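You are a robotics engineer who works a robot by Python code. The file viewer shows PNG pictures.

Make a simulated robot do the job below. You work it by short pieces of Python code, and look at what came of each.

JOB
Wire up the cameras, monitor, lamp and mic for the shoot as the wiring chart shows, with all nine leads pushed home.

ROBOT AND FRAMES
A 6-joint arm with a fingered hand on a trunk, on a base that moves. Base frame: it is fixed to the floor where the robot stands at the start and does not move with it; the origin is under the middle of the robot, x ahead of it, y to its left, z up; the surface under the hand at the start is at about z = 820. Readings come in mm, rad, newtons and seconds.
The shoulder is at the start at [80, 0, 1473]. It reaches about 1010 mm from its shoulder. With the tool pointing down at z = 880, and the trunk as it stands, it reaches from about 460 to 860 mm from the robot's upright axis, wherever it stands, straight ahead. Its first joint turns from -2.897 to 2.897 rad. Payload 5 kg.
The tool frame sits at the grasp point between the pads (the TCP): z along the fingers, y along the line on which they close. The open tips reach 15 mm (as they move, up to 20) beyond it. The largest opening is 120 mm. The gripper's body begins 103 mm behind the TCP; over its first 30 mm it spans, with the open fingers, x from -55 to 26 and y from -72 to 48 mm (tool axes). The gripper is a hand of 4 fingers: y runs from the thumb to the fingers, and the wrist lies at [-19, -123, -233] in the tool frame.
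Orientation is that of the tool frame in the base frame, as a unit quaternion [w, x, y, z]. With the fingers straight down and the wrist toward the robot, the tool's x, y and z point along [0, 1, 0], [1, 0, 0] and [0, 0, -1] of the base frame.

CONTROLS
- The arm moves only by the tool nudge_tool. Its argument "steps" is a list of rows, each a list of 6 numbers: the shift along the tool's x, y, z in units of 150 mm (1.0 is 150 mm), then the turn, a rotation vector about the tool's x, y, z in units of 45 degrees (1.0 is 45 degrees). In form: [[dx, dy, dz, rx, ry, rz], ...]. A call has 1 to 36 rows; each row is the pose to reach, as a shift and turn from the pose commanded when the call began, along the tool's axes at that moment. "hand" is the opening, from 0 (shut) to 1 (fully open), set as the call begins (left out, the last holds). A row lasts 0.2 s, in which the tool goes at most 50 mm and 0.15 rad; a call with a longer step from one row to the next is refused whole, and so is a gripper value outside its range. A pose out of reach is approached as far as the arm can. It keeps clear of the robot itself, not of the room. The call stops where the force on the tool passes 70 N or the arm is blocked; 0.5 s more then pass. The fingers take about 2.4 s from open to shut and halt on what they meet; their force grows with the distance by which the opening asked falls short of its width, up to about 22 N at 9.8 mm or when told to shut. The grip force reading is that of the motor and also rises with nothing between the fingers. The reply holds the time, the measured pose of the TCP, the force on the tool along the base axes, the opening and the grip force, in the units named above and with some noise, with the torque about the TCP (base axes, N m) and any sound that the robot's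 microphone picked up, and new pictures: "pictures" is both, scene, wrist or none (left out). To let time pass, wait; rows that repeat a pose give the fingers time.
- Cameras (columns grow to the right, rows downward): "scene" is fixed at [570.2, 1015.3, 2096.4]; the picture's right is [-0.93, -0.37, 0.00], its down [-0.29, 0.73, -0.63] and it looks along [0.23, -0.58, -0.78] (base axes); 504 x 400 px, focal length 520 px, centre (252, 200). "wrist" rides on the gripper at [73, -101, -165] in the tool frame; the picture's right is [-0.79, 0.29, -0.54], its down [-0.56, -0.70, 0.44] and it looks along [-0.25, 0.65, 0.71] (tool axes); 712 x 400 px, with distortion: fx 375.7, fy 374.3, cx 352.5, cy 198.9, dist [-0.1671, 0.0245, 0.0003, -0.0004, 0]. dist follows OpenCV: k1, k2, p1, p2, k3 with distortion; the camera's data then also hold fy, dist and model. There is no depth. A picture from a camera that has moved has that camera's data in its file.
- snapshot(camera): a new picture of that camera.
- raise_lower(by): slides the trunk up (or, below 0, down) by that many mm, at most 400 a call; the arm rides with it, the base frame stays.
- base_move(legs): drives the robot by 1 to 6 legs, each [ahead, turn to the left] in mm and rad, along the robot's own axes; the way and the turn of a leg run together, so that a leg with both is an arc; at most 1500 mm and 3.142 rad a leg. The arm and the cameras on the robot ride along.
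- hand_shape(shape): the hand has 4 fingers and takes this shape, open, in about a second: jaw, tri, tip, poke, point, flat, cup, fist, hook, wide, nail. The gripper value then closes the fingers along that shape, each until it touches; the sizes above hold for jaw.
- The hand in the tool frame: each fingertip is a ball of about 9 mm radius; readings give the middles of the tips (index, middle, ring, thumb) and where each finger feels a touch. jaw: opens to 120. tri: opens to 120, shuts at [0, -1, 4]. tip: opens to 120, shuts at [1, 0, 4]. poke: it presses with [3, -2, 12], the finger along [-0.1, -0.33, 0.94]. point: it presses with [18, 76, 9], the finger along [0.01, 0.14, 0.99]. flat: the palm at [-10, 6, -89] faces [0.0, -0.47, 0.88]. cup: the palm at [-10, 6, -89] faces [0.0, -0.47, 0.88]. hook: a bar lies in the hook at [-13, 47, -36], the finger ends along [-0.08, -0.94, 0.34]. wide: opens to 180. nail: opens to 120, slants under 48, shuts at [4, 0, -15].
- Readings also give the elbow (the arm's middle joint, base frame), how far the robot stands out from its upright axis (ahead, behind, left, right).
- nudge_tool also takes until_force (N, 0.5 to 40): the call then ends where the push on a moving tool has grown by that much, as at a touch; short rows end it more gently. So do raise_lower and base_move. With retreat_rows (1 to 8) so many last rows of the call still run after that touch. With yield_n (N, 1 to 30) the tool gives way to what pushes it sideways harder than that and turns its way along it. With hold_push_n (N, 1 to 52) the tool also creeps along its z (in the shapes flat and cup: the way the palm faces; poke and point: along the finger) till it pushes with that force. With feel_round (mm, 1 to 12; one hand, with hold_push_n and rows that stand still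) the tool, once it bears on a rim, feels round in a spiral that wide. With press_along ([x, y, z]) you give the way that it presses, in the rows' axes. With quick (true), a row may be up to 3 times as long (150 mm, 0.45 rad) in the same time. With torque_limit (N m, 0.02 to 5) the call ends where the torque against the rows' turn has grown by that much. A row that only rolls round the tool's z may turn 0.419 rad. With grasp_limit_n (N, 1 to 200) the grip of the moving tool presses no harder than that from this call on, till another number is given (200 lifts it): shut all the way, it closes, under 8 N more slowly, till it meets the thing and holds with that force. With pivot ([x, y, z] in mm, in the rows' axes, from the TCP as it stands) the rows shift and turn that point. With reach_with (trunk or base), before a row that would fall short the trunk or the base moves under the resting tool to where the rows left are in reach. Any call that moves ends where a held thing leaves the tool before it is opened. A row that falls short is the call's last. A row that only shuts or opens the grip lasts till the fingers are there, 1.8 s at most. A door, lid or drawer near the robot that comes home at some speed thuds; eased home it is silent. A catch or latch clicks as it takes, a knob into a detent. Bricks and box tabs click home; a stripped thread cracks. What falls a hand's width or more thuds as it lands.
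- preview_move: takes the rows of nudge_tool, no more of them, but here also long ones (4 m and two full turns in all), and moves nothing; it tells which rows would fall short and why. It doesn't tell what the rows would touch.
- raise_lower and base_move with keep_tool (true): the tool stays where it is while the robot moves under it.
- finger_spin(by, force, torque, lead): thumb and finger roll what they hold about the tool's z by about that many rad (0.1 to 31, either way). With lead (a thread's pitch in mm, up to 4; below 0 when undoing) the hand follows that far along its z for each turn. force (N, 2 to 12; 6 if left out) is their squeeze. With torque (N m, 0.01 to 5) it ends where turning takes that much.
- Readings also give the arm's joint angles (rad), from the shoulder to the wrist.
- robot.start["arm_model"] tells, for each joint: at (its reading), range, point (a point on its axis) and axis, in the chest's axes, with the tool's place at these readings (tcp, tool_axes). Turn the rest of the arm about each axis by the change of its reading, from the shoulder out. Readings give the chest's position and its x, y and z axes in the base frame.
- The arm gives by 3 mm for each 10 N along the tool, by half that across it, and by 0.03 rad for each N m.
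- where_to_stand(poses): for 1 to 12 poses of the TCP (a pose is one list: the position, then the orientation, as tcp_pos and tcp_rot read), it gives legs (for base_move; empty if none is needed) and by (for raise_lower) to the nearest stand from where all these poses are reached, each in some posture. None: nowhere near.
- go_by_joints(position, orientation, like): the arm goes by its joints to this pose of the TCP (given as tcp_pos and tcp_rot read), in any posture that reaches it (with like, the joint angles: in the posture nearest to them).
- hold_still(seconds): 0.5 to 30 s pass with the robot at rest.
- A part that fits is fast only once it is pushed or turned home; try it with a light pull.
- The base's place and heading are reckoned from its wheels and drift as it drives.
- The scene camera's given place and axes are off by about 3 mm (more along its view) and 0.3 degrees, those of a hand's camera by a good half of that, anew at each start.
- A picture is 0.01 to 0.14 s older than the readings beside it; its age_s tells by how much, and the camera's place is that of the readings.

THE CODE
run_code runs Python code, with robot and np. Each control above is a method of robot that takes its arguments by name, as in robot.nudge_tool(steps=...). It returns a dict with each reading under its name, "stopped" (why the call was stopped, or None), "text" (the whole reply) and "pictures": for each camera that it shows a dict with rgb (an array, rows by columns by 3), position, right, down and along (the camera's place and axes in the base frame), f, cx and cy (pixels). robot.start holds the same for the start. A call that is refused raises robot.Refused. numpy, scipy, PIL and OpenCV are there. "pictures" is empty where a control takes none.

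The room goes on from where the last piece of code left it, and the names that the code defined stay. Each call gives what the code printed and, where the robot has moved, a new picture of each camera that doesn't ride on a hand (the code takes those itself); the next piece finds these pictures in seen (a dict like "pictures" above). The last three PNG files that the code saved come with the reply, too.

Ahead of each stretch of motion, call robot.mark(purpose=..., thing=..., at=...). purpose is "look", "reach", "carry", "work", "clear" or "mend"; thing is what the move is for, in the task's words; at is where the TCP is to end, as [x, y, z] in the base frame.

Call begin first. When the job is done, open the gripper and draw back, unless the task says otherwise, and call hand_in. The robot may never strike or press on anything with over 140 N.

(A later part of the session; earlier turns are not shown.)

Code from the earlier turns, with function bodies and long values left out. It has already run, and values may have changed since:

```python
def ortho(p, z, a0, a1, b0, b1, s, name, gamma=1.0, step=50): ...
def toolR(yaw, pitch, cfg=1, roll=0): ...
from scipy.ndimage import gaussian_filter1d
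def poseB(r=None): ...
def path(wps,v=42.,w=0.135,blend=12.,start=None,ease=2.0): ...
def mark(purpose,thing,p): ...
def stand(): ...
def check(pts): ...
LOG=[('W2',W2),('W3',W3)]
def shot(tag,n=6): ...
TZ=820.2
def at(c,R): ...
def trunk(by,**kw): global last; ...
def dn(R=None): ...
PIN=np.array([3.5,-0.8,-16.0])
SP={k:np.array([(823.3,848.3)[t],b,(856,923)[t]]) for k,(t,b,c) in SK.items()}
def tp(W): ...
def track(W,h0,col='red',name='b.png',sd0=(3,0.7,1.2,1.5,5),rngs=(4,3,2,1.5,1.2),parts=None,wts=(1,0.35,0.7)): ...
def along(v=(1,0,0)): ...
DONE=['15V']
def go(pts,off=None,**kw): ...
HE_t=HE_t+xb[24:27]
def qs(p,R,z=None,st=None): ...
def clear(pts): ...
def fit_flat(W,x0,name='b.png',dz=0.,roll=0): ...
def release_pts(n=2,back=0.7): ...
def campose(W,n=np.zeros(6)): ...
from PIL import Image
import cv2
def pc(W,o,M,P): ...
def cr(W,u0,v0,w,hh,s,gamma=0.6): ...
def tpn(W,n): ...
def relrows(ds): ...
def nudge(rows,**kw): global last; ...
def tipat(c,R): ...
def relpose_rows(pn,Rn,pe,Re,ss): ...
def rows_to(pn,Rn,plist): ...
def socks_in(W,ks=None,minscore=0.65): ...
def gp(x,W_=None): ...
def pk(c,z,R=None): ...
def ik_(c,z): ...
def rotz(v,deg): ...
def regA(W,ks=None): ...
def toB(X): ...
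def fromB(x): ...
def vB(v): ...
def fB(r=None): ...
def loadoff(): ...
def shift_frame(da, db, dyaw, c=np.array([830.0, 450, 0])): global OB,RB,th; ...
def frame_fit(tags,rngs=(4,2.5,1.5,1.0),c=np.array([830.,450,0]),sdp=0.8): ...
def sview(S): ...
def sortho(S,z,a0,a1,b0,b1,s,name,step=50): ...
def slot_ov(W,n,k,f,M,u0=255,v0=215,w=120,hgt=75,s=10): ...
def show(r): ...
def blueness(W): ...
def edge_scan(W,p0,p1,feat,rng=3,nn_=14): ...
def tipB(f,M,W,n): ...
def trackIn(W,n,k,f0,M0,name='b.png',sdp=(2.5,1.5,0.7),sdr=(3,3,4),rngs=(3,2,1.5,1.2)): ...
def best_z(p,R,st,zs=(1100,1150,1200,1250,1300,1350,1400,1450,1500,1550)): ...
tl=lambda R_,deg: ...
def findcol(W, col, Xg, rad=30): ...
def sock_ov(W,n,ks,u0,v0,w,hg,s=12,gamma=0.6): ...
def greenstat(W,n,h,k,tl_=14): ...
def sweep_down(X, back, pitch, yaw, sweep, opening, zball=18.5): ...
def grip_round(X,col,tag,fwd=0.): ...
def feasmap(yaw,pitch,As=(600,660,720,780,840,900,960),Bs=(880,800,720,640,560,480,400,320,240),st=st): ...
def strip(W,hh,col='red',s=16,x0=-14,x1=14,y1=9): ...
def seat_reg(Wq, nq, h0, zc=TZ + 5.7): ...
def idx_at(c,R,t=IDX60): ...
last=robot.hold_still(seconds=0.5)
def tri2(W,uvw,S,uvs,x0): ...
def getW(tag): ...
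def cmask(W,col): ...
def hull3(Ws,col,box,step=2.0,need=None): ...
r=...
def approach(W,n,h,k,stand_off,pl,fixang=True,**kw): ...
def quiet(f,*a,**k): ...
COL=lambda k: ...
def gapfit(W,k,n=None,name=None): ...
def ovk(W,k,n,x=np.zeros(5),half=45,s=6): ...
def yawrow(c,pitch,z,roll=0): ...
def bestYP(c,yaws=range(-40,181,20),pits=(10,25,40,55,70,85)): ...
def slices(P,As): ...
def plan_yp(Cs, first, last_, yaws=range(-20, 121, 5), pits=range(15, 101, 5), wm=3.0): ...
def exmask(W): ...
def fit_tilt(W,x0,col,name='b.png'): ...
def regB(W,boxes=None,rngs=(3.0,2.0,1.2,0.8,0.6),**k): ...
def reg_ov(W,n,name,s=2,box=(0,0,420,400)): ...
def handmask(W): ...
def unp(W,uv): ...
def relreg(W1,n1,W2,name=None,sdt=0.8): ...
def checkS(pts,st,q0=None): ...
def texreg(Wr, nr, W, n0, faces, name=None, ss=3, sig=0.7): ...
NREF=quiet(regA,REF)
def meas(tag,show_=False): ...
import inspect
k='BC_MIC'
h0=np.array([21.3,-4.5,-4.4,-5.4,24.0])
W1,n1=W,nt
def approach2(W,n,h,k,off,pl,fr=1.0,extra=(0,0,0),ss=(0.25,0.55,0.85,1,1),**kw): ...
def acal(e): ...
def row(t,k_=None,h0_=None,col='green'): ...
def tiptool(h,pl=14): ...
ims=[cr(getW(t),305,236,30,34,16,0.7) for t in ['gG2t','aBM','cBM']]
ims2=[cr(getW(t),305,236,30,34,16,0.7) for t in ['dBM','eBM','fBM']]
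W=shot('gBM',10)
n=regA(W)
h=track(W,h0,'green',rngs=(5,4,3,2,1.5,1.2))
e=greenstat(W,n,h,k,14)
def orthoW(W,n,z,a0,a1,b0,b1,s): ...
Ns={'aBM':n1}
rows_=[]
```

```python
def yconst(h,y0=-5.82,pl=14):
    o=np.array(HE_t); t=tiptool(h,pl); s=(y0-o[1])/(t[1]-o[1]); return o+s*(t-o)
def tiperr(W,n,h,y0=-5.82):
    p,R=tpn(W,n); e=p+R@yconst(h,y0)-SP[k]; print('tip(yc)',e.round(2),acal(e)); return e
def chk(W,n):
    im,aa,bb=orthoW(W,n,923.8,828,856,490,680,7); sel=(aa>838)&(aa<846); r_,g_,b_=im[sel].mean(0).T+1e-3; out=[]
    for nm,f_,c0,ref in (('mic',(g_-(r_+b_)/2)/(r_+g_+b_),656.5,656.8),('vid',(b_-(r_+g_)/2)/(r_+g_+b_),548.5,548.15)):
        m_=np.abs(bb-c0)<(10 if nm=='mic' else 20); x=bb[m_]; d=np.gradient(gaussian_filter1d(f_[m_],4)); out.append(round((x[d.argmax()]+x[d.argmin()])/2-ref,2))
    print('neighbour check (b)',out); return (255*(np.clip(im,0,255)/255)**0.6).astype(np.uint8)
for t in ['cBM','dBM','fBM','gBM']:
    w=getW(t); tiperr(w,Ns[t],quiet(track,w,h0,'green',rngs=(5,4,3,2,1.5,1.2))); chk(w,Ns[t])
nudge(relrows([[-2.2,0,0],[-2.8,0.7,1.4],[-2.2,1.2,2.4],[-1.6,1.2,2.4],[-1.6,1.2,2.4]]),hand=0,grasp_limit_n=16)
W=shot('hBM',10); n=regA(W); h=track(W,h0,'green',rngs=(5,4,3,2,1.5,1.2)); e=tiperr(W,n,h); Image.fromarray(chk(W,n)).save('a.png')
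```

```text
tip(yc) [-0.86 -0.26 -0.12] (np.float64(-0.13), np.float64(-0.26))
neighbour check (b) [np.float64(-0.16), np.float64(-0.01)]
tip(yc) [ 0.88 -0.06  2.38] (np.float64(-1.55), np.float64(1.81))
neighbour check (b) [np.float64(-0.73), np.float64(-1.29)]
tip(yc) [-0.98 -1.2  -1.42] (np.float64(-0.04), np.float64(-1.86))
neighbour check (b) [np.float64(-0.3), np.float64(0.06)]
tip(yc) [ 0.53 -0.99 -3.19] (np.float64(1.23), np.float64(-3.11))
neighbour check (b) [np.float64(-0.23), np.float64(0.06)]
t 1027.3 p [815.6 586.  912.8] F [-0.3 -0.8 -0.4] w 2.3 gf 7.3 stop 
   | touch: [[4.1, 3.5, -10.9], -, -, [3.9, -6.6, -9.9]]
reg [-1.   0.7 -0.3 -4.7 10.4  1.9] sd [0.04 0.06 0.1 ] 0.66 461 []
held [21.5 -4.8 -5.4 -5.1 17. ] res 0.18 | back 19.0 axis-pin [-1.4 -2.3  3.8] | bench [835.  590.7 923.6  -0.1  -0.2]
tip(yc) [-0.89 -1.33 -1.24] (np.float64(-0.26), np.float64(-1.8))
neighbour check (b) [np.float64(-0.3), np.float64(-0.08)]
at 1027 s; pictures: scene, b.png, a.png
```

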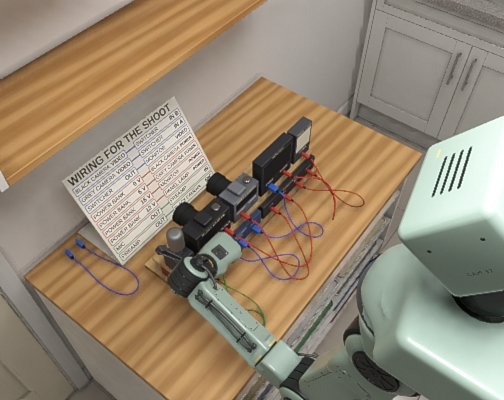

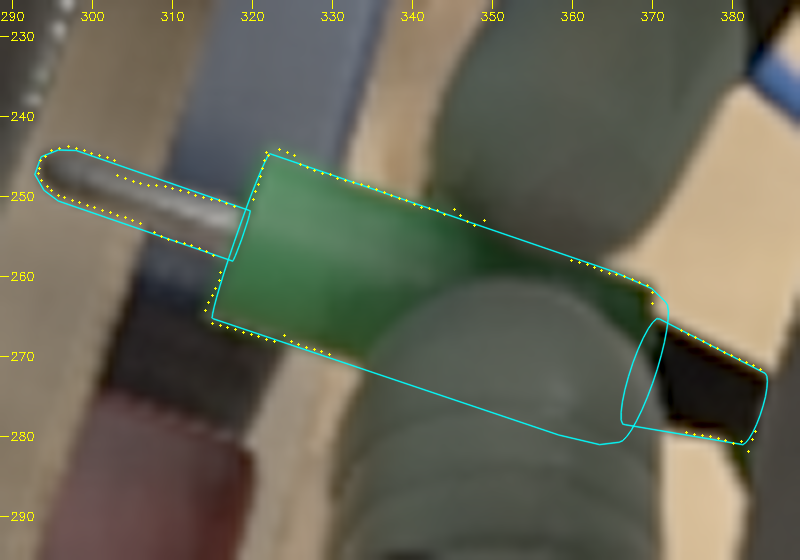

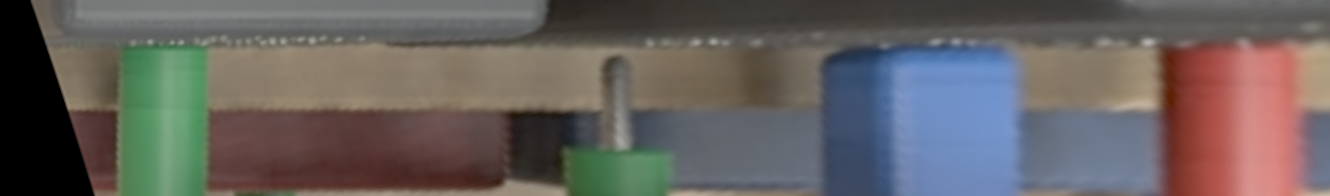

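```python
nudge(relrows([[0,1.5,1.2],[0,1.5,1.2]]))
W=shot('iBM',10); n=regA(W); h=track(W,h0,'green',rngs=(5,4,3,2,1.5,1.2)); e=tiperr(W,n,h); Image.fromarray(chk(W,n)).save('a.png')
```

```text
t 1027.8 p [814.7 588.4 914.1] F [ 0.4  0.8 -0.3] w 2.3 gf 6.7 stop 
   | touch: [[4.5, 3.5, -10.9], -, -, [4.1, -7.0, -9.8]]
reg [-0.  -0.2 -0.6 -3.9  9.8  1.9] sd [0.04 0.06 0.1 ] 0.67 496 []
held [21.5 -4.5 -5.  -4.9 17.3] res 0.15 | back 19.1 axis-pin [-1.5 -2.1  4.2] | bench [834.1 592.8 924.5  -0.3  -0.5]
tip(yc) [-0.79  0.21 -0.2 ] (np.float64(0.29), np.float64(-0.03))
neighbour check (b) [np.float64(-0.3), np.float64(-0.01)]
at 1028 s; pictures: scene, b.png, a.png
```

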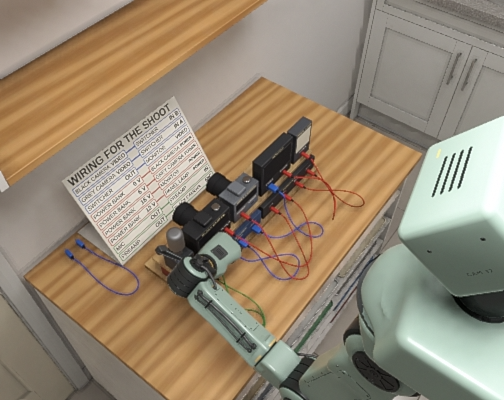

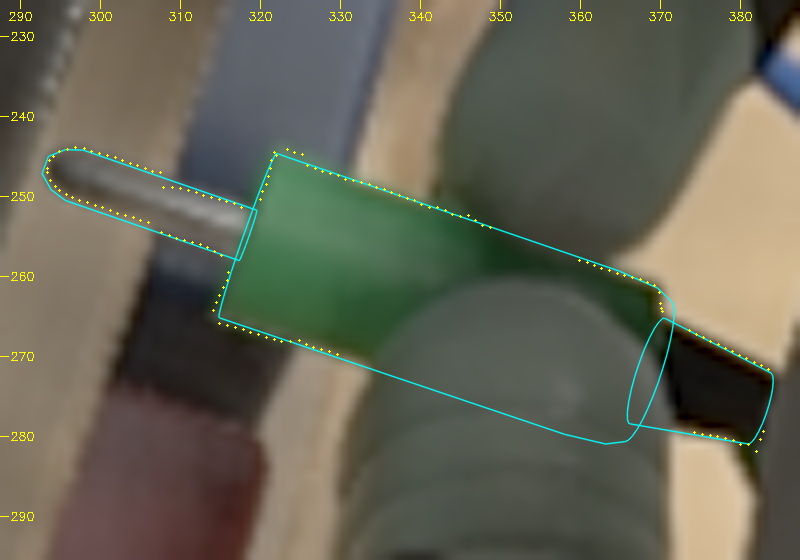

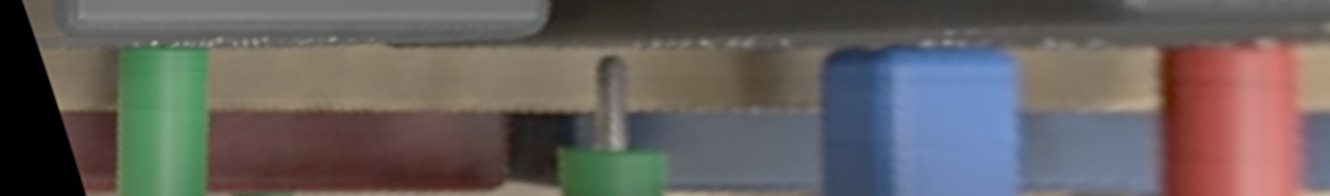

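```python
nudge(relrows([[x,0.15,0.05] for x in (1,2,3,4,5,6,7)]),until_force=2.5)
W=shot('jBM',10); n=regA(W); h=track(W,h0,'green',rngs=(5,4,3,2,1.5,1.2)); e=tiperr(W,n,h); Image.fromarray(chk(W,n)).save('a.png')
```

```text
t 1029.7 p [819.7 590.1 915.9] F [-2.7  1.1 -0.5] w 2.5 gf 7.6 stop 
   | touch: [[2.1, 2.6, -9.2], -, -, [3.5, -6.8, -9.3]]
reg [ 0.2 -0.5 -1.6 -3.1  1.   1.7] sd [0.05 0.06 0.12] 0.68 424 []
held [23.3 -6.7 -8.  -5.3 15.4] res 0.2 | back 21.2 axis-pin [-0.8 -3.6  1.5] | bench [840.2 597.1 929.4   0.3   1.3]
tip(yc) [5.49 1.44 0.94] (np.float64(0.54), np.float64(1.64))
neighbour check (b) [np.float64(-0.16), np.float64(0.06)]
at 1030 s; pictures: scene, b.png, a.png
```

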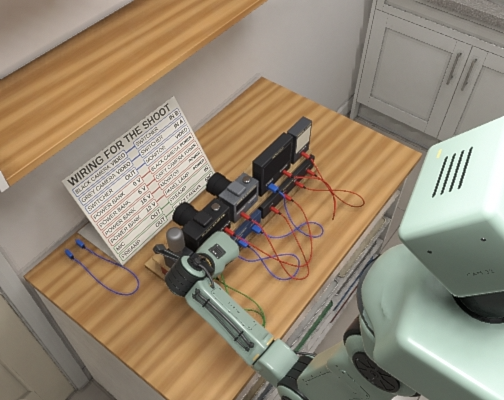

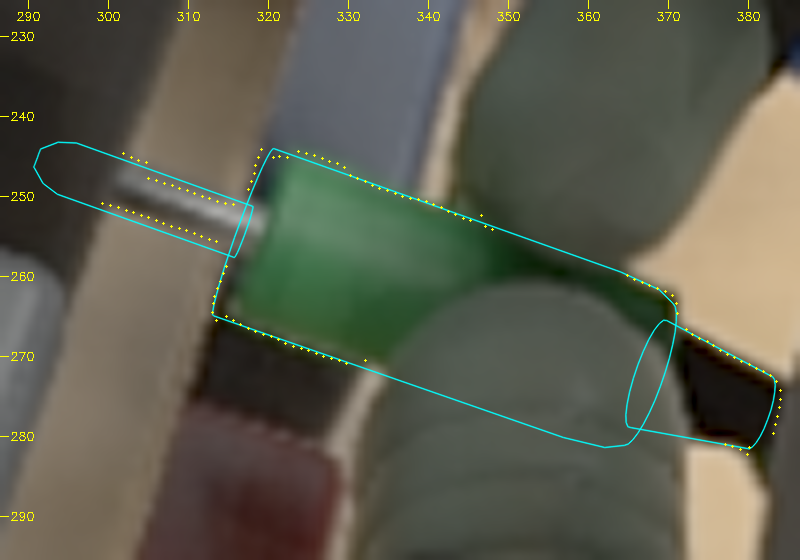

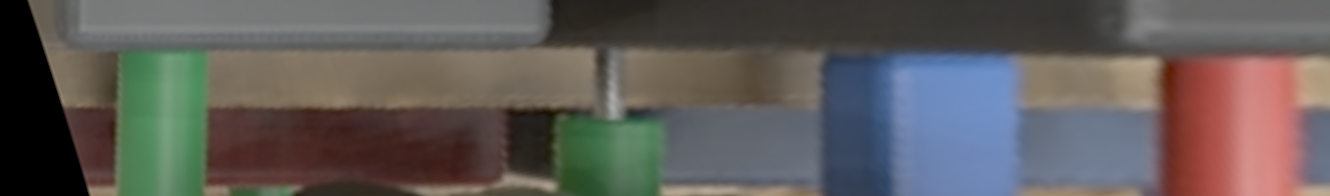

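```python
nudge(relrows([[1,-0.4,-0.8],[2,-0.6,-1.4],[3,-0.6,-1.6],[4,-0.6,-1.6],[5,-0.6,-1.6],[6,-0.6,-1.6]]),until_force=4,hand=0,grasp_limit_n=18)
W=shot('kBM',10); n=regA(W); Image.fromarray(chk(W,n)).save('a.png'); Image.fromarray(cr(W,260,190,160,120,7,0.6)).save('b.png')
```

```text
t 1031.3 p [824.5 589.6 913.1] F [2.4 1.1 0.4] w 1.2 gf 17.3 stop stopped in row 6: the force on the
   | touch: [[3.1, 3.3, -9.4], -, -, [3.0, -7.1, -9.4]]
reg [-0.   0.1 -0.6 -2.7  2.3  2.1] sd [0.06 0.07 0.13] 0.47 378 []
neighbour check (b) [np.float64(-0.23), np.float64(0.14)]
at 1031 s; pictures: scene, a.png, b.png
```

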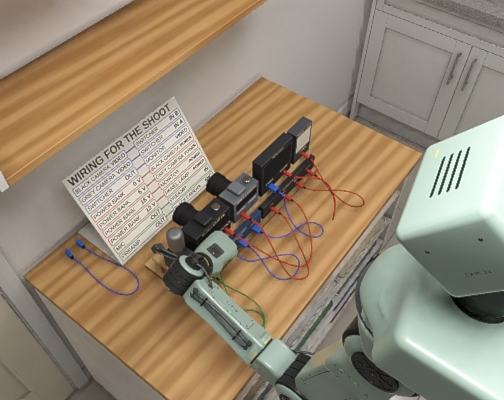

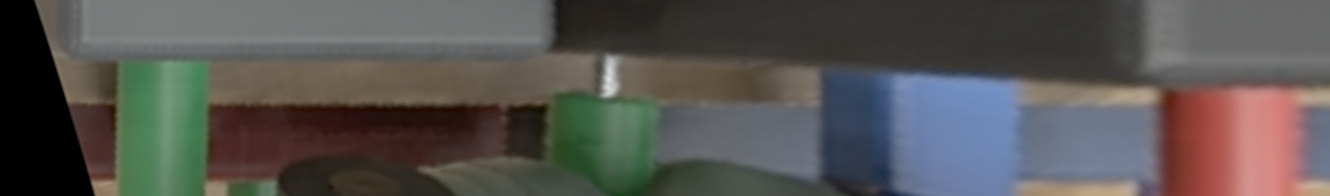

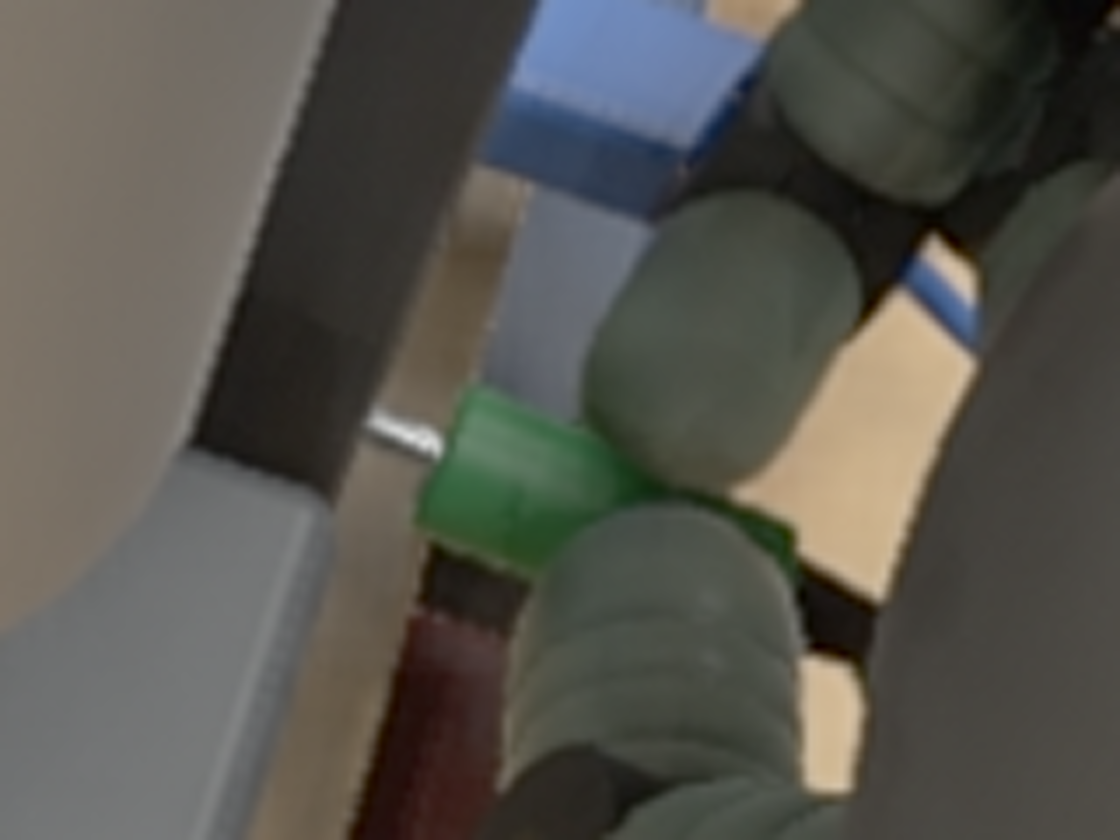

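```python
rows=[[0,0,0,0,a_/45,0] for a_ in (1.5,3,4.5,6,6,6,6,6,6,6)]
nudge(rows,pivot=[3.5,-1.5,-11],hand=0,grasp_limit_n=21,hold_push_n=17,press_along=along())
W=shot('lBM',10); n=regA(W); Image.fromarray(chk(W,n)).save('a.png'); Image.fromarray(cr(W,260,190,160,120,7,0.6)).save('b.png'); print(last['text'])
```

```text
t 1033.5 p [834.8 588.5 914.1] F [-15.7  -0.4   0.5] w 1.8 gf 21.0 stop 
   | mean F [-11.5   0.9   1.7]
   | touch: [[3.2, 2.5, -9.5], -, -, [2.6, -6.9, -10.4]]
   | heard: snap
reg [-0.2 -0.1 -1.6 -3.8  1.2  1. ] sd [0.08 0.08 0.15] 0.74 317 []
neighbour check (b) [np.float64(-0.23), np.float64(0.35)]
clock: 1033.5
tcp_pos: [980.5, 333.1, 914.1]
tcp_rot: [0.11, 0.962, -0.168, 0.182]
contact_force: [-15.2, 4.0, 0.5]
mean force: [-10.75, 4.12, 1.73]
ft_torque: [-0.06, -0.09, 0.09]
width: 1.8
finger_force: 21.0
shape: nail
fingertips: [[5.2, 8.9, -13.9], [-11.3, -3.5, -68.8], [-32.1, -4.7, -78.1], [1.1, -13.3, -17.0]]
touch: [[3.2, 2.5, -9.5], -, -, [2.6, -6.9, -10.4]]
joint angles: [0.058, 0.157, 0.0, 1.662, -0.812, -1.459, 1.67]
elbow: [616.1, 624.5, 1053.2]
joints allow a turn about the tool's z of: [1.222, -4.014]
trunk travel left (down, up): [-728.0, 112.0]
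robot x, y, heading: [442.7, 673.9, -0.27]
stands out: [641.0, 296.0, 338.0, 338.0]
chest position: [439.9, 678.9, 1449.0]
chest axes: [[0.9642, -0.2651, 0.002], [0.2651, 0.9642, -0.0003], [-0.0018, 0.0008, 1.0]]
heard: snap
at 1034 s; pictures: scene, a.png, b.png
```

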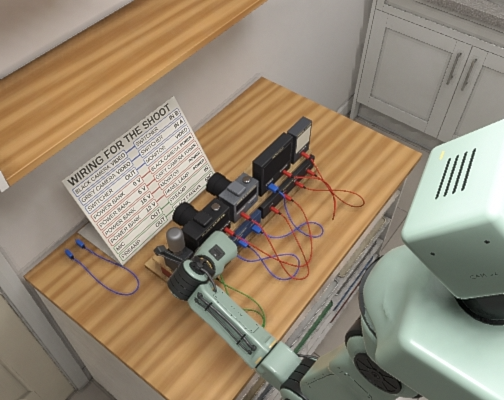

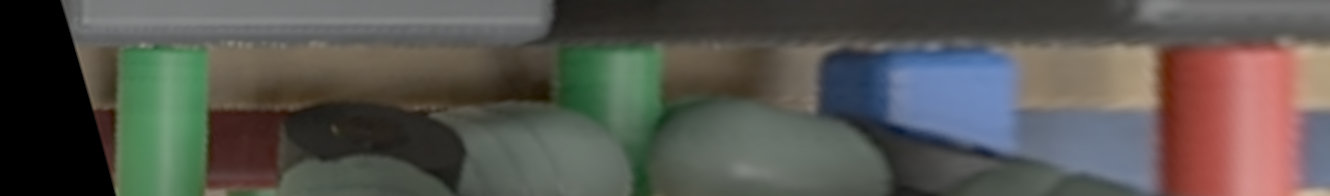

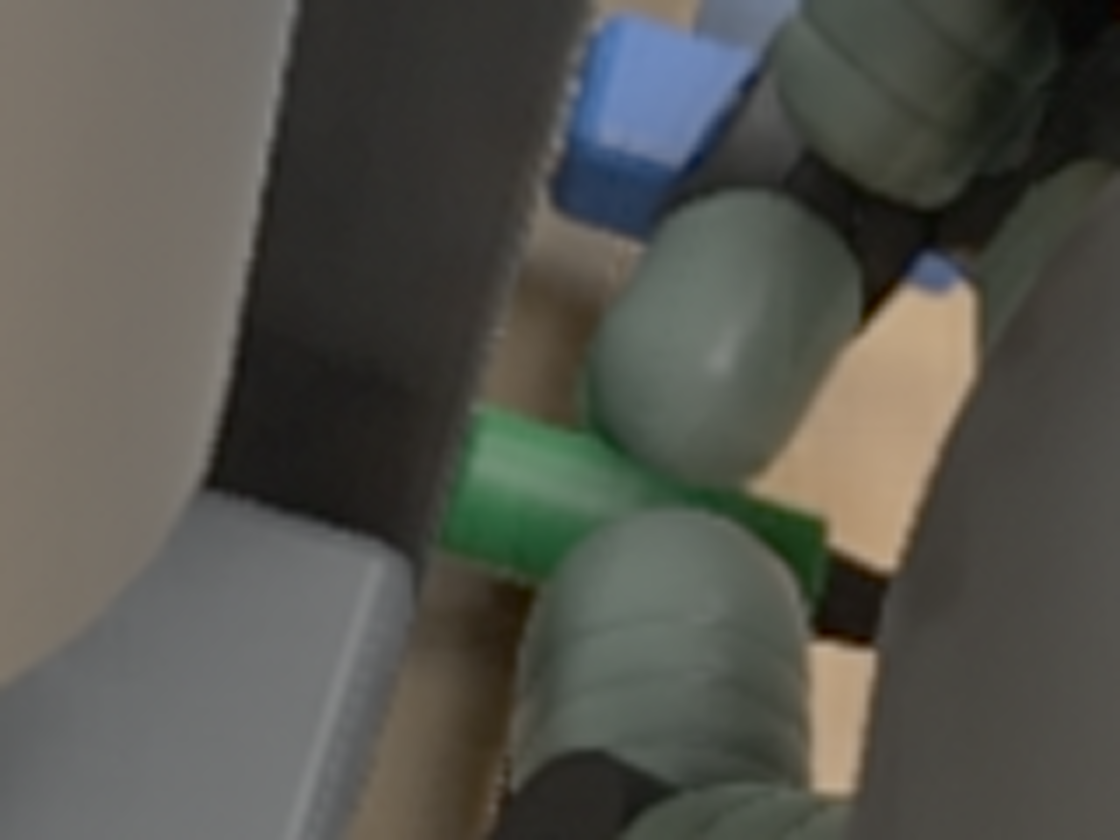

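```python
print(DONE)
print(stand())
for t in ['lay11','hovR2','rel9V','drag','bight']:
    w=getW(t); print(t,w['r']['shape'],w['r']['width'],w['r']['fingertips'])
print([(t,w['r']['width'],w['r']['fingertips'][0],w['r']['fingertips'][3]) for t,w in LOG if w['r']['shape']=='nail' and 25<w['r']['width']<50][:12])
for z in (1300,1350,1400):
    print(z,[ (nm,None if (r:=qs(*P,z=z)) is None or r[0] is None else (r[0].round(2).tolist(),round(float(r[1]),2))) for nm,P in dict(drag0=at([1005,772,TZ+9],toolR(0,24)),drag1=at([740,850,TZ+9],toolR(-10,24)),ball=at([955,790,TZ+9],toolR(-14,22)),INA=at([802,534,860],toolR(-4,22)),root=tipat([955,850,TZ+13.5],toolR(-12,40))).items()])
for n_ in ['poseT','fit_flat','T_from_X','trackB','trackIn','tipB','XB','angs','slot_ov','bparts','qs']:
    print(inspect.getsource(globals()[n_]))
```

```text
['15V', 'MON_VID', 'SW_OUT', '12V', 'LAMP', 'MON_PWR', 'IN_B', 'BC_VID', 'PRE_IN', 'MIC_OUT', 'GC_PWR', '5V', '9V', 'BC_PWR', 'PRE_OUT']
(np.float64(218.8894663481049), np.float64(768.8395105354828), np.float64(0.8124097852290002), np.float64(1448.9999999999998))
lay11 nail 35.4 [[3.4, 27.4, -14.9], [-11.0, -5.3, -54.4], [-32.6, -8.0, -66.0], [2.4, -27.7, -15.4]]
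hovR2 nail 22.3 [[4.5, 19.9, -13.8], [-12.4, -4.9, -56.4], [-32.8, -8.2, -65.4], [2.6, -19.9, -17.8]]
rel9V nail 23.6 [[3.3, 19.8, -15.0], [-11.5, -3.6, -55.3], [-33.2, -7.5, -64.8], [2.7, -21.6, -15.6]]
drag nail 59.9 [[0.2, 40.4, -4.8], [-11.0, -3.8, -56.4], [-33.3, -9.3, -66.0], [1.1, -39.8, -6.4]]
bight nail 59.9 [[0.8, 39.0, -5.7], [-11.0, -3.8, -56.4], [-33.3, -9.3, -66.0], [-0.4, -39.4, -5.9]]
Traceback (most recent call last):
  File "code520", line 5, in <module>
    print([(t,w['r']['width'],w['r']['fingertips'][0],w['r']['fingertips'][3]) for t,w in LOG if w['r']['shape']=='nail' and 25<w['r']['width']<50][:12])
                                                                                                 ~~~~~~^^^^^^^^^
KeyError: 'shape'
at 1034 s; pictures: none, as the robot has not moved
```

```python
DONE.append('BC_MIC')
for z in (1300,1350,1400):
    print(z)
    for nm,P in dict(drag0=at([1005,772,TZ+9],toolR(0,24)),drag1=at([740,850,TZ+9],toolR(-10,24)),ball=at([955,790,TZ+9],toolR(-14,22)),INA=at([802,534,860],toolR(-4,22)),root=tipat([955,850,TZ+13.5],toolR(-12,40))).items(): print('  ',nm,qs(*P,z=z))
```

```text
1300
   drag0 (array([-0.19,  0.62,  1.14, -0.72, -1.52,  1.87]), np.float64(0.49))
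   drag1 (array([-0.54,  0.14,  1.89, -0.85, -2.05,  2.04]), np.float64(-0.05))
   ball (array([-0.26,  0.62,  1.15, -0.75, -1.76,  2.06]), np.float64(0.25))
   INA (array([ 0.27,  0.19,  1.94, -0.57, -1.61,  1.34]), np.float64(0.39))
   root (array([-0.41,  0.5 ,  1.31, -0.91, -1.66,  2.29]), np.float64(0.35))
1350
   drag0 (array([-0.19,  0.62,  0.99, -0.73, -1.41,  1.96]), np.float64(0.6))
   drag1 (array([-0.54,  0.11,  1.78, -0.8 , -1.96,  2.15]), np.float64(0.05))
   ball (array([-0.26,  0.62,  1.01, -0.74, -1.65,  2.16]), np.float64(0.36))
   INA (array([ 0.27,  0.14,  1.84, -0.57, -1.49,  1.41]), np.float64(0.51))
   root (array([-0.41,  0.49,  1.17, -0.91, -1.57,  2.4 ]), np.float64(0.44))
1400
   drag0 (array([-0.19,  0.65,  0.79, -0.75, -1.28,  2.08]), np.float64(0.44))
   drag1 (array([-0.54,  0.09,  1.65, -0.77, -1.85,  2.26]), np.float64(0.15))
   ball (array([-0.26,  0.64,  0.82, -0.74, -1.53,  2.28]), np.float64(0.47))
   INA (array([ 0.27,  0.12,  1.72, -0.58, -1.37,  1.49]), np.float64(0.63))
   root (array([-0.41,  0.51,  1.  , -0.91, -1.47,  2.53]), np.float64(0.48))
at 1034 s; pictures: none, as the robot has not moved
```

```python
p0,R,pts=release_pts(3)
wps=[(p0+[-10,0,8],R),(p0+[-45,4,38],R)]
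pts=pts+path(wps,v=16,blend=8,start=(p0,R))
mark('clear','green plug in BLACK CAMERA MIC',pts[-1][0])
go(pts,off=loadoff(),hand=18/120)
W=shot('relBM',8); n=regA(W); print(gapfit(W,'BC_MIC',n,'b.png'))
Image.fromarray(cr(W,120,60,440,330,3,0.6)).save('a.png')
```

```text
t 1035.4 p [786.3 592.7 953.2] F [-1.1  0.6  0.6] w 19.8 gf 0.1 stop 
reg [ 0.   0.5 -2.3 -5.7  2.2 -1.4] sd [0.06 0.06 0.12] 0.36 563 []
(array([-0.738,  0.75 ,  0.637, -1.844, -0.154]), 0.1547120725853155, 145)
at 1035 s; pictures: scene, b.png, a.png
```

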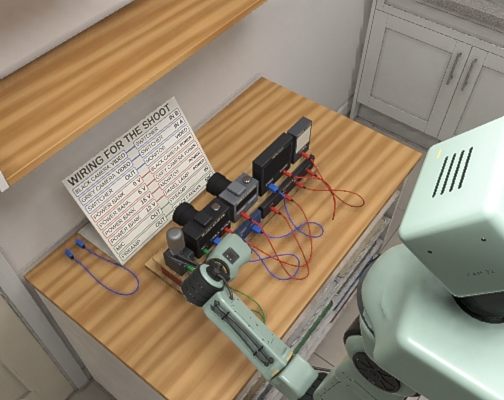

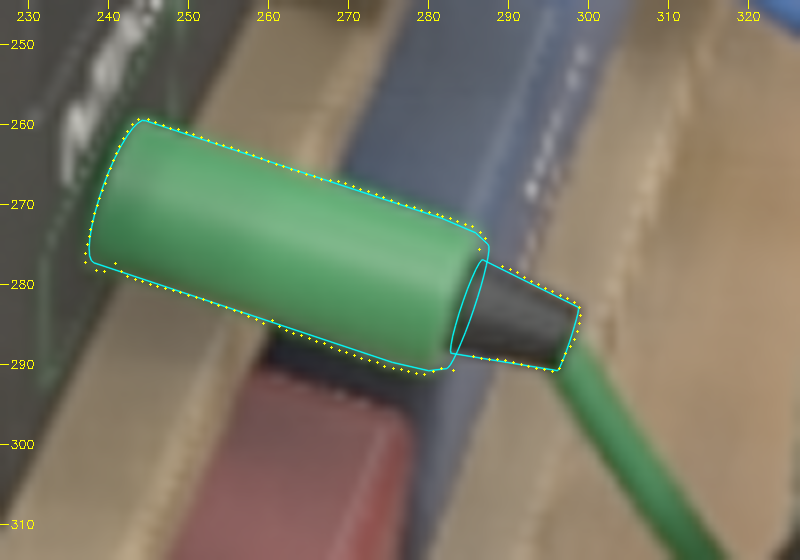

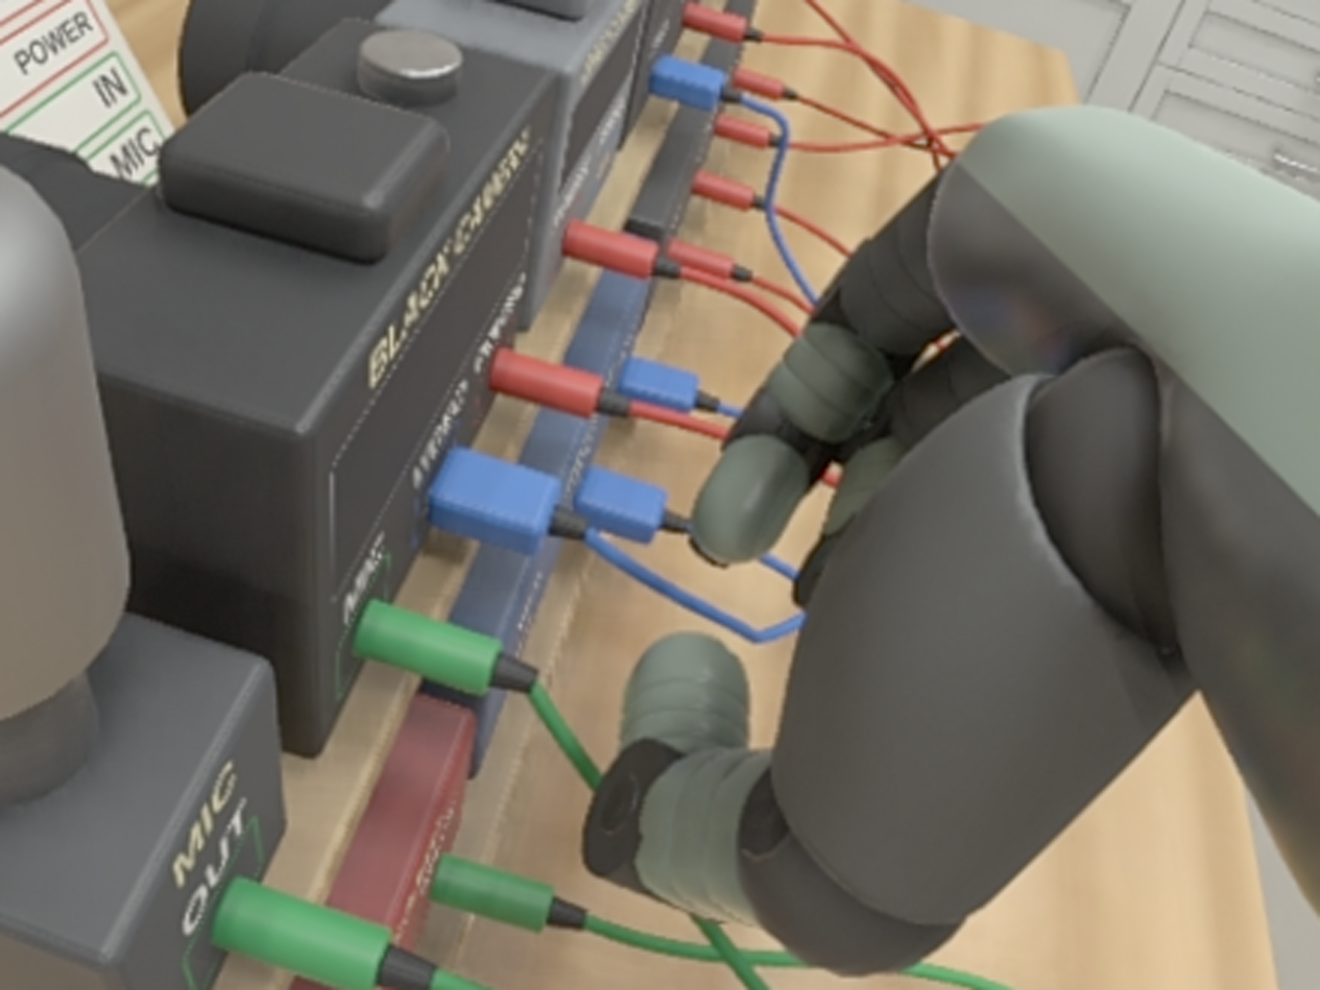

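```python
R0=toolR(0,24)
wps=[at([780,660,985],toolR(0,24,1,-4)),at([800,770,985],R0),at([900,795,960],R0),at([1003,774,TZ+105],R0)]
pts=path(wps,v=40,blend=14); check(pts); clear(pts)
mark('reach','loop of the last blue lead',at([1003,774,TZ+9],R0)[0])
go(pts,hand=26/120)
trunk(-65)
W=shot('hovL',6); p,R=tp(W); print((p+R@PIN).round(1),last['fingertips'])
Image.fromarray(cr(W,0,0,712,400,2,0.7)).save('a.png')
ortho(W,TZ+2.2,900,1240,680,900,3.5,'b.png',gamma=0.7,step=20)
```

```text
n 12 qmin [-0.29  0.03  1.01 -0.79 -1.78  1.56] qmax [ 0.03  0.61  2.01 -0.72 -1.41  1.97] nan 0 maxstep 0.19
clearance cam, wrist, body [113. 167.  35.] at rows [ 0  0 11]
t 1038.3 p [1008.8  770.8  909.4] F [-0.1  0.8  0.4] w 26.4 gf 0.0 stop 
t 1039.6 p [1008.5  769.9  843.5] F [0.1 0.1 0.3] w 26.4 gf 0.1 stop 
[1005.2  770.7  859.5] [[3.7, 23.3, -13.7], [-10.9, -5.1, -56.0], [-33.3, -9.4, -64.8], [2.9, -23.1, -17.1]]
at 1040 s; pictures: scene, a.png, b.png
```

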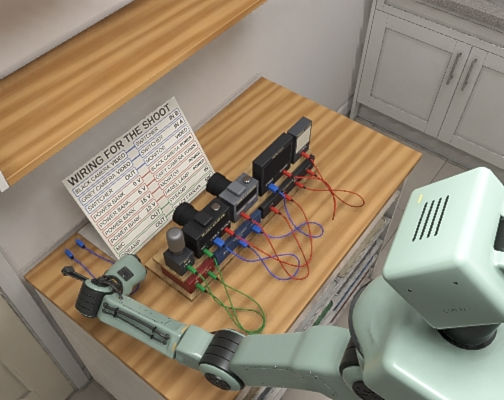

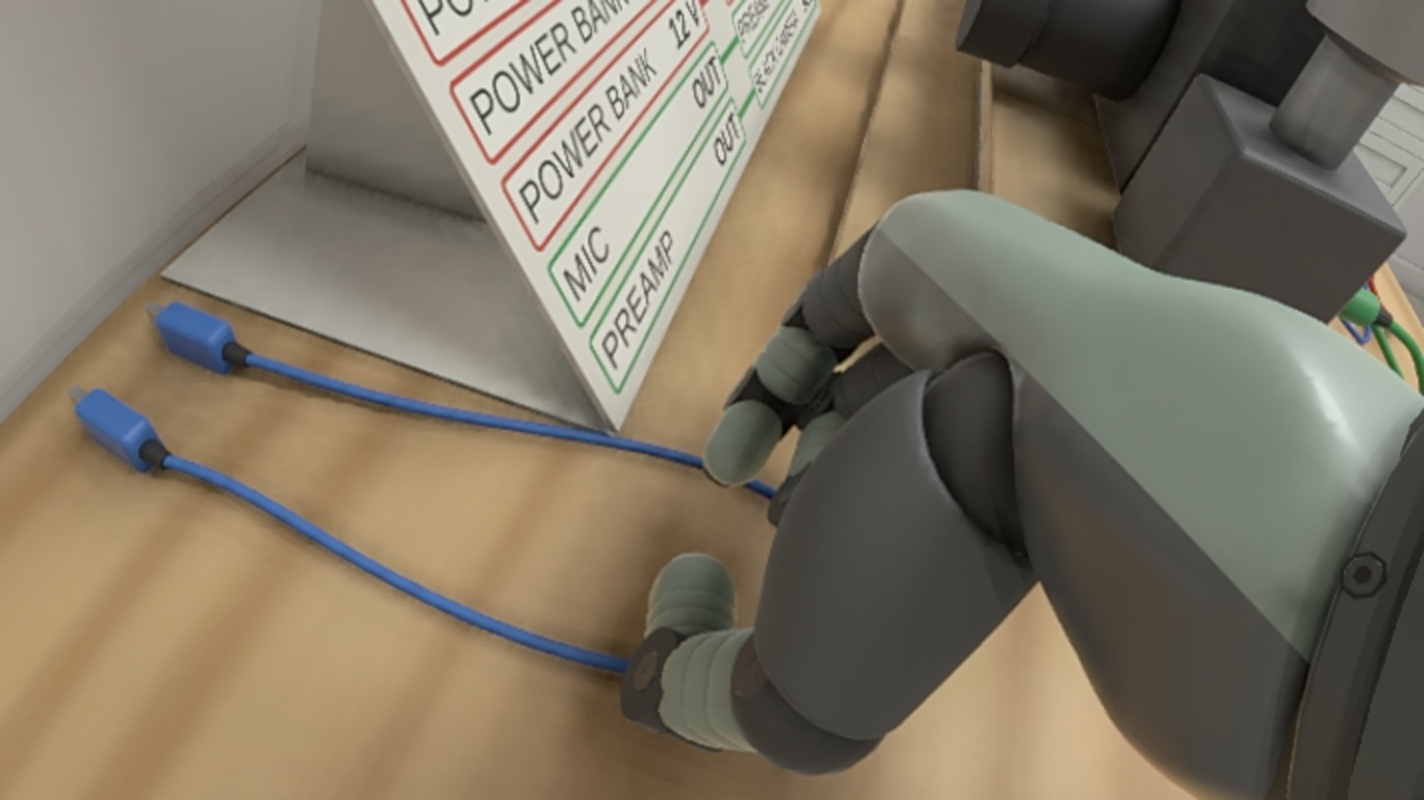

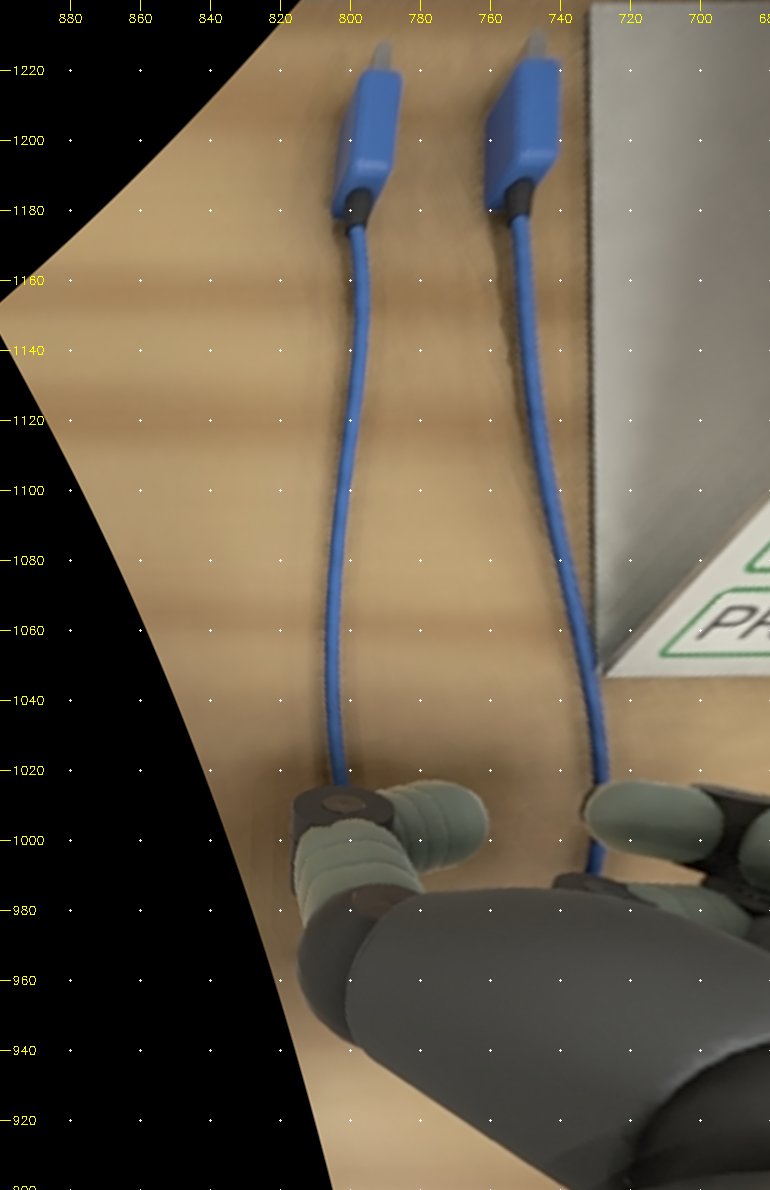

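```python
p,R=poseB(); pw,Rw=tp(W); dpp=p-pw
pts=path([at(np.array([1008,767,TZ+20])+dpp,R0),at(np.array([1008,767,TZ+5])+dpp,R0)],v=5,w=0.07,blend=5)
go(pts,until_force=2.5)
p,R=poseB(); print([(p+R@np.array(last['fingertips'][i])).round(1) for i in (0,3)])
W=shot('dragL0',4); Image.fromarray(cr(W,200,150,280,240,4,0.6)).save('a.png')
```

```text
t 1041.8 p [1010.9  767.2  815.5] F [ 0.5 -0.3  0.6] w 26.5 gf 0.0 stop stopped in row 8: the force on the
[array([1008.9,  744.1,  830.5]), array([1006.7,  790.4,  832.3])]
at 1042 s; pictures: scene, a.png
```

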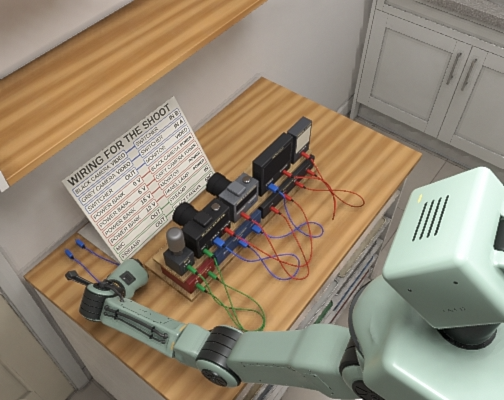

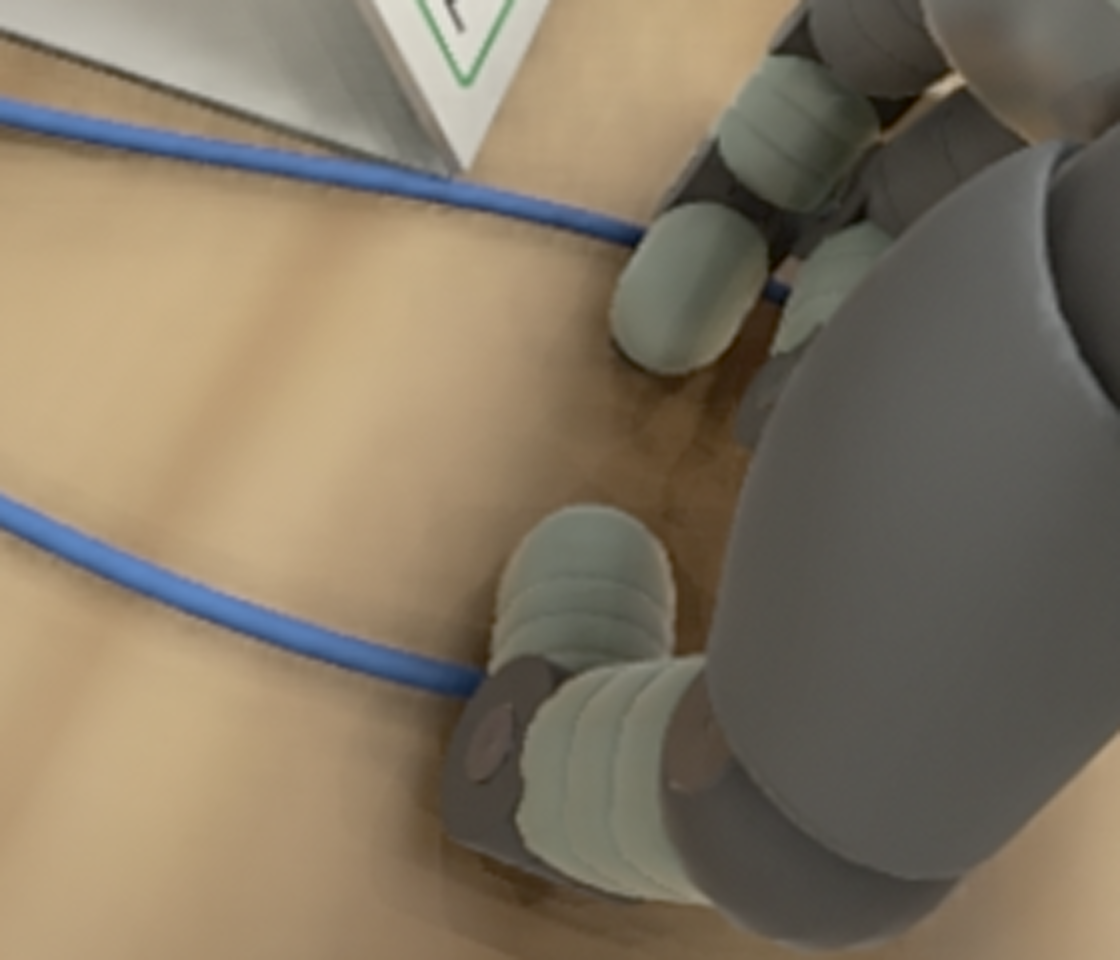

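```python
p,R=poseB(); z=(p+R@PIN)[2]
wps=[at([975,770,z],R),at([930,805,z],toolR(2,24)),at([870,835,z],toolR(5,24)),at([755,842,z],toolR(10,24))]
pts=path(wps,v=14,blend=14); check(pts); print(len(pts))
mark('work','draw the last blue lead nearer',pts[-1][0])
go(pts,hold_push_n=2.5,press_along=dn())
W=shot('dragL1',6); Image.fromarray(cr(W,0,0,712,400,2,0.7)).save('a.png')
ortho(W,TZ+9,720,1200,680,930,2.5,'b.png',gamma=0.7,step=20)
```

```text
n 21 qmin [-0.48 -0.02  0.9  -0.74 -1.63  1.91] qmax [-0.19  0.62  1.84 -0.73 -1.34  2.03] nan 0 maxstep 0.08
21
t 1046.5 p [758.5 839.9 815.3] F [ 1.4 -0.1  2.3] w 26.8 gf 0.0 stop 
   | touch: [-, -, -, [-3.2, -21.7, -7.2]]
at 1046 s; pictures: scene, a.png, b.png
```

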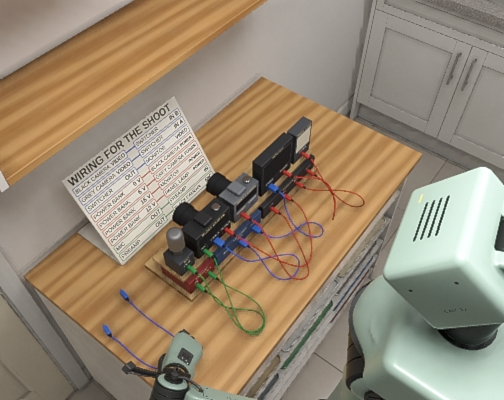

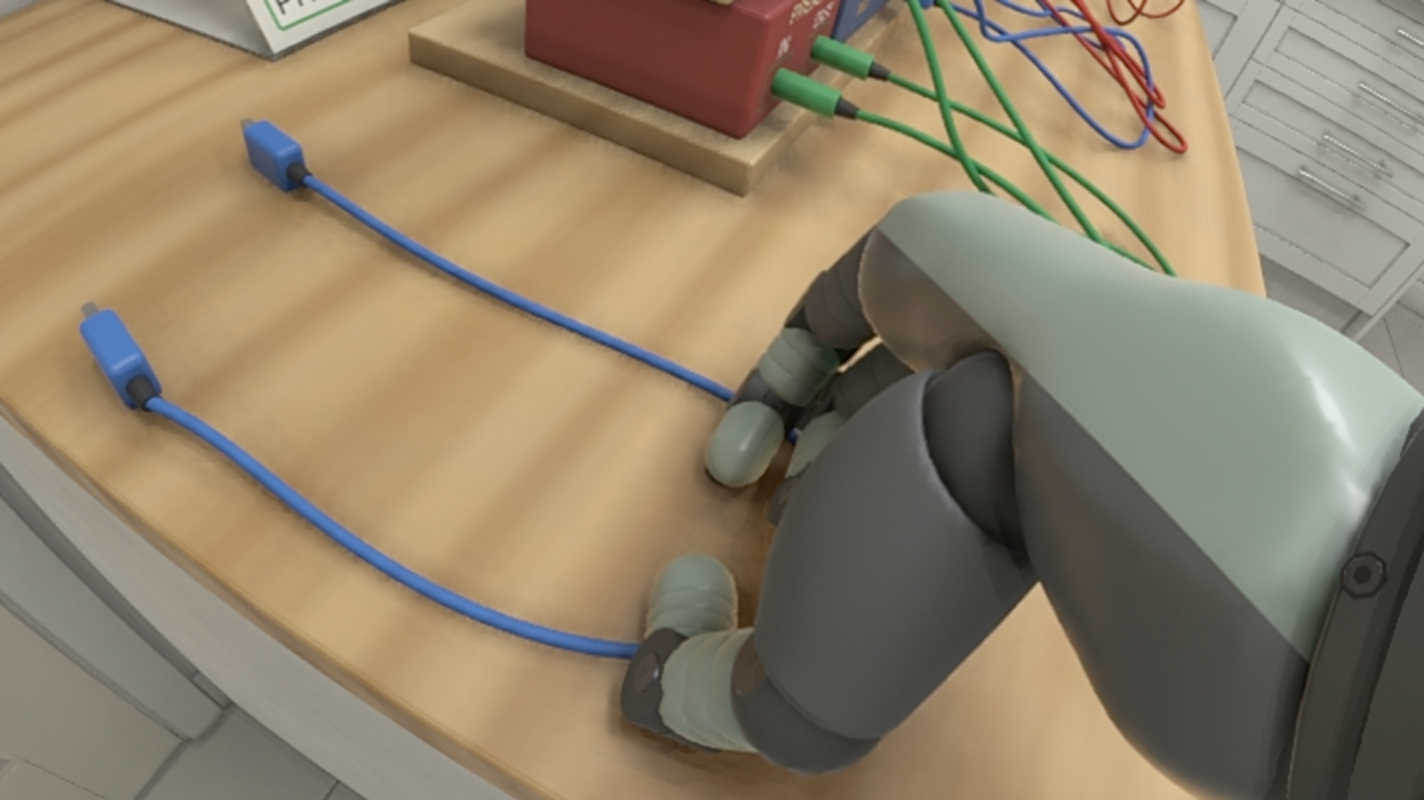

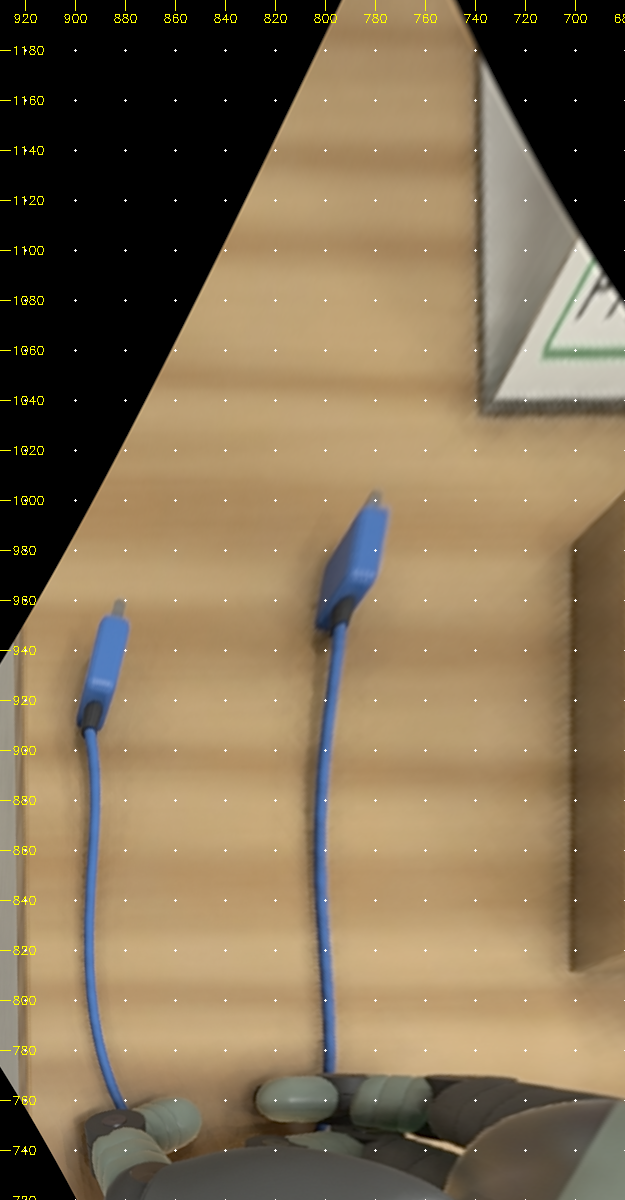

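```python
EXCOL=[]
Xb=fit_flat(W,[990,783,-14],roll=90); Xr=fit_flat(W,[948,884,-12],roll=90,name='c.png')
Image.fromarray(sock_ov(getW('lay11'),NREF,[],0,0,1,1)) if False else None
w=getW('lay11'); o,M=campose(w,NREF); uv=pc(w,o,M,SP['IN_A'][None])[0]; Image.fromarray(cr(w,int(uv[0])-30,int(uv[1])-30,60,60,14,0.6)).save('a.png')
```

```text
[985.053 786.926 -11.022  90.721] 0.22 98
flat [983.9 788.  829.4 -10.6  -0.3  89.7] 0.13
[943.395 886.163 -12.562  91.947] 0.15 117
flat [942.  886.5 829.5 -12.9  -0.3  91.3] 0.14
at 1046 s; pictures: b.png, c.png, a.png
```

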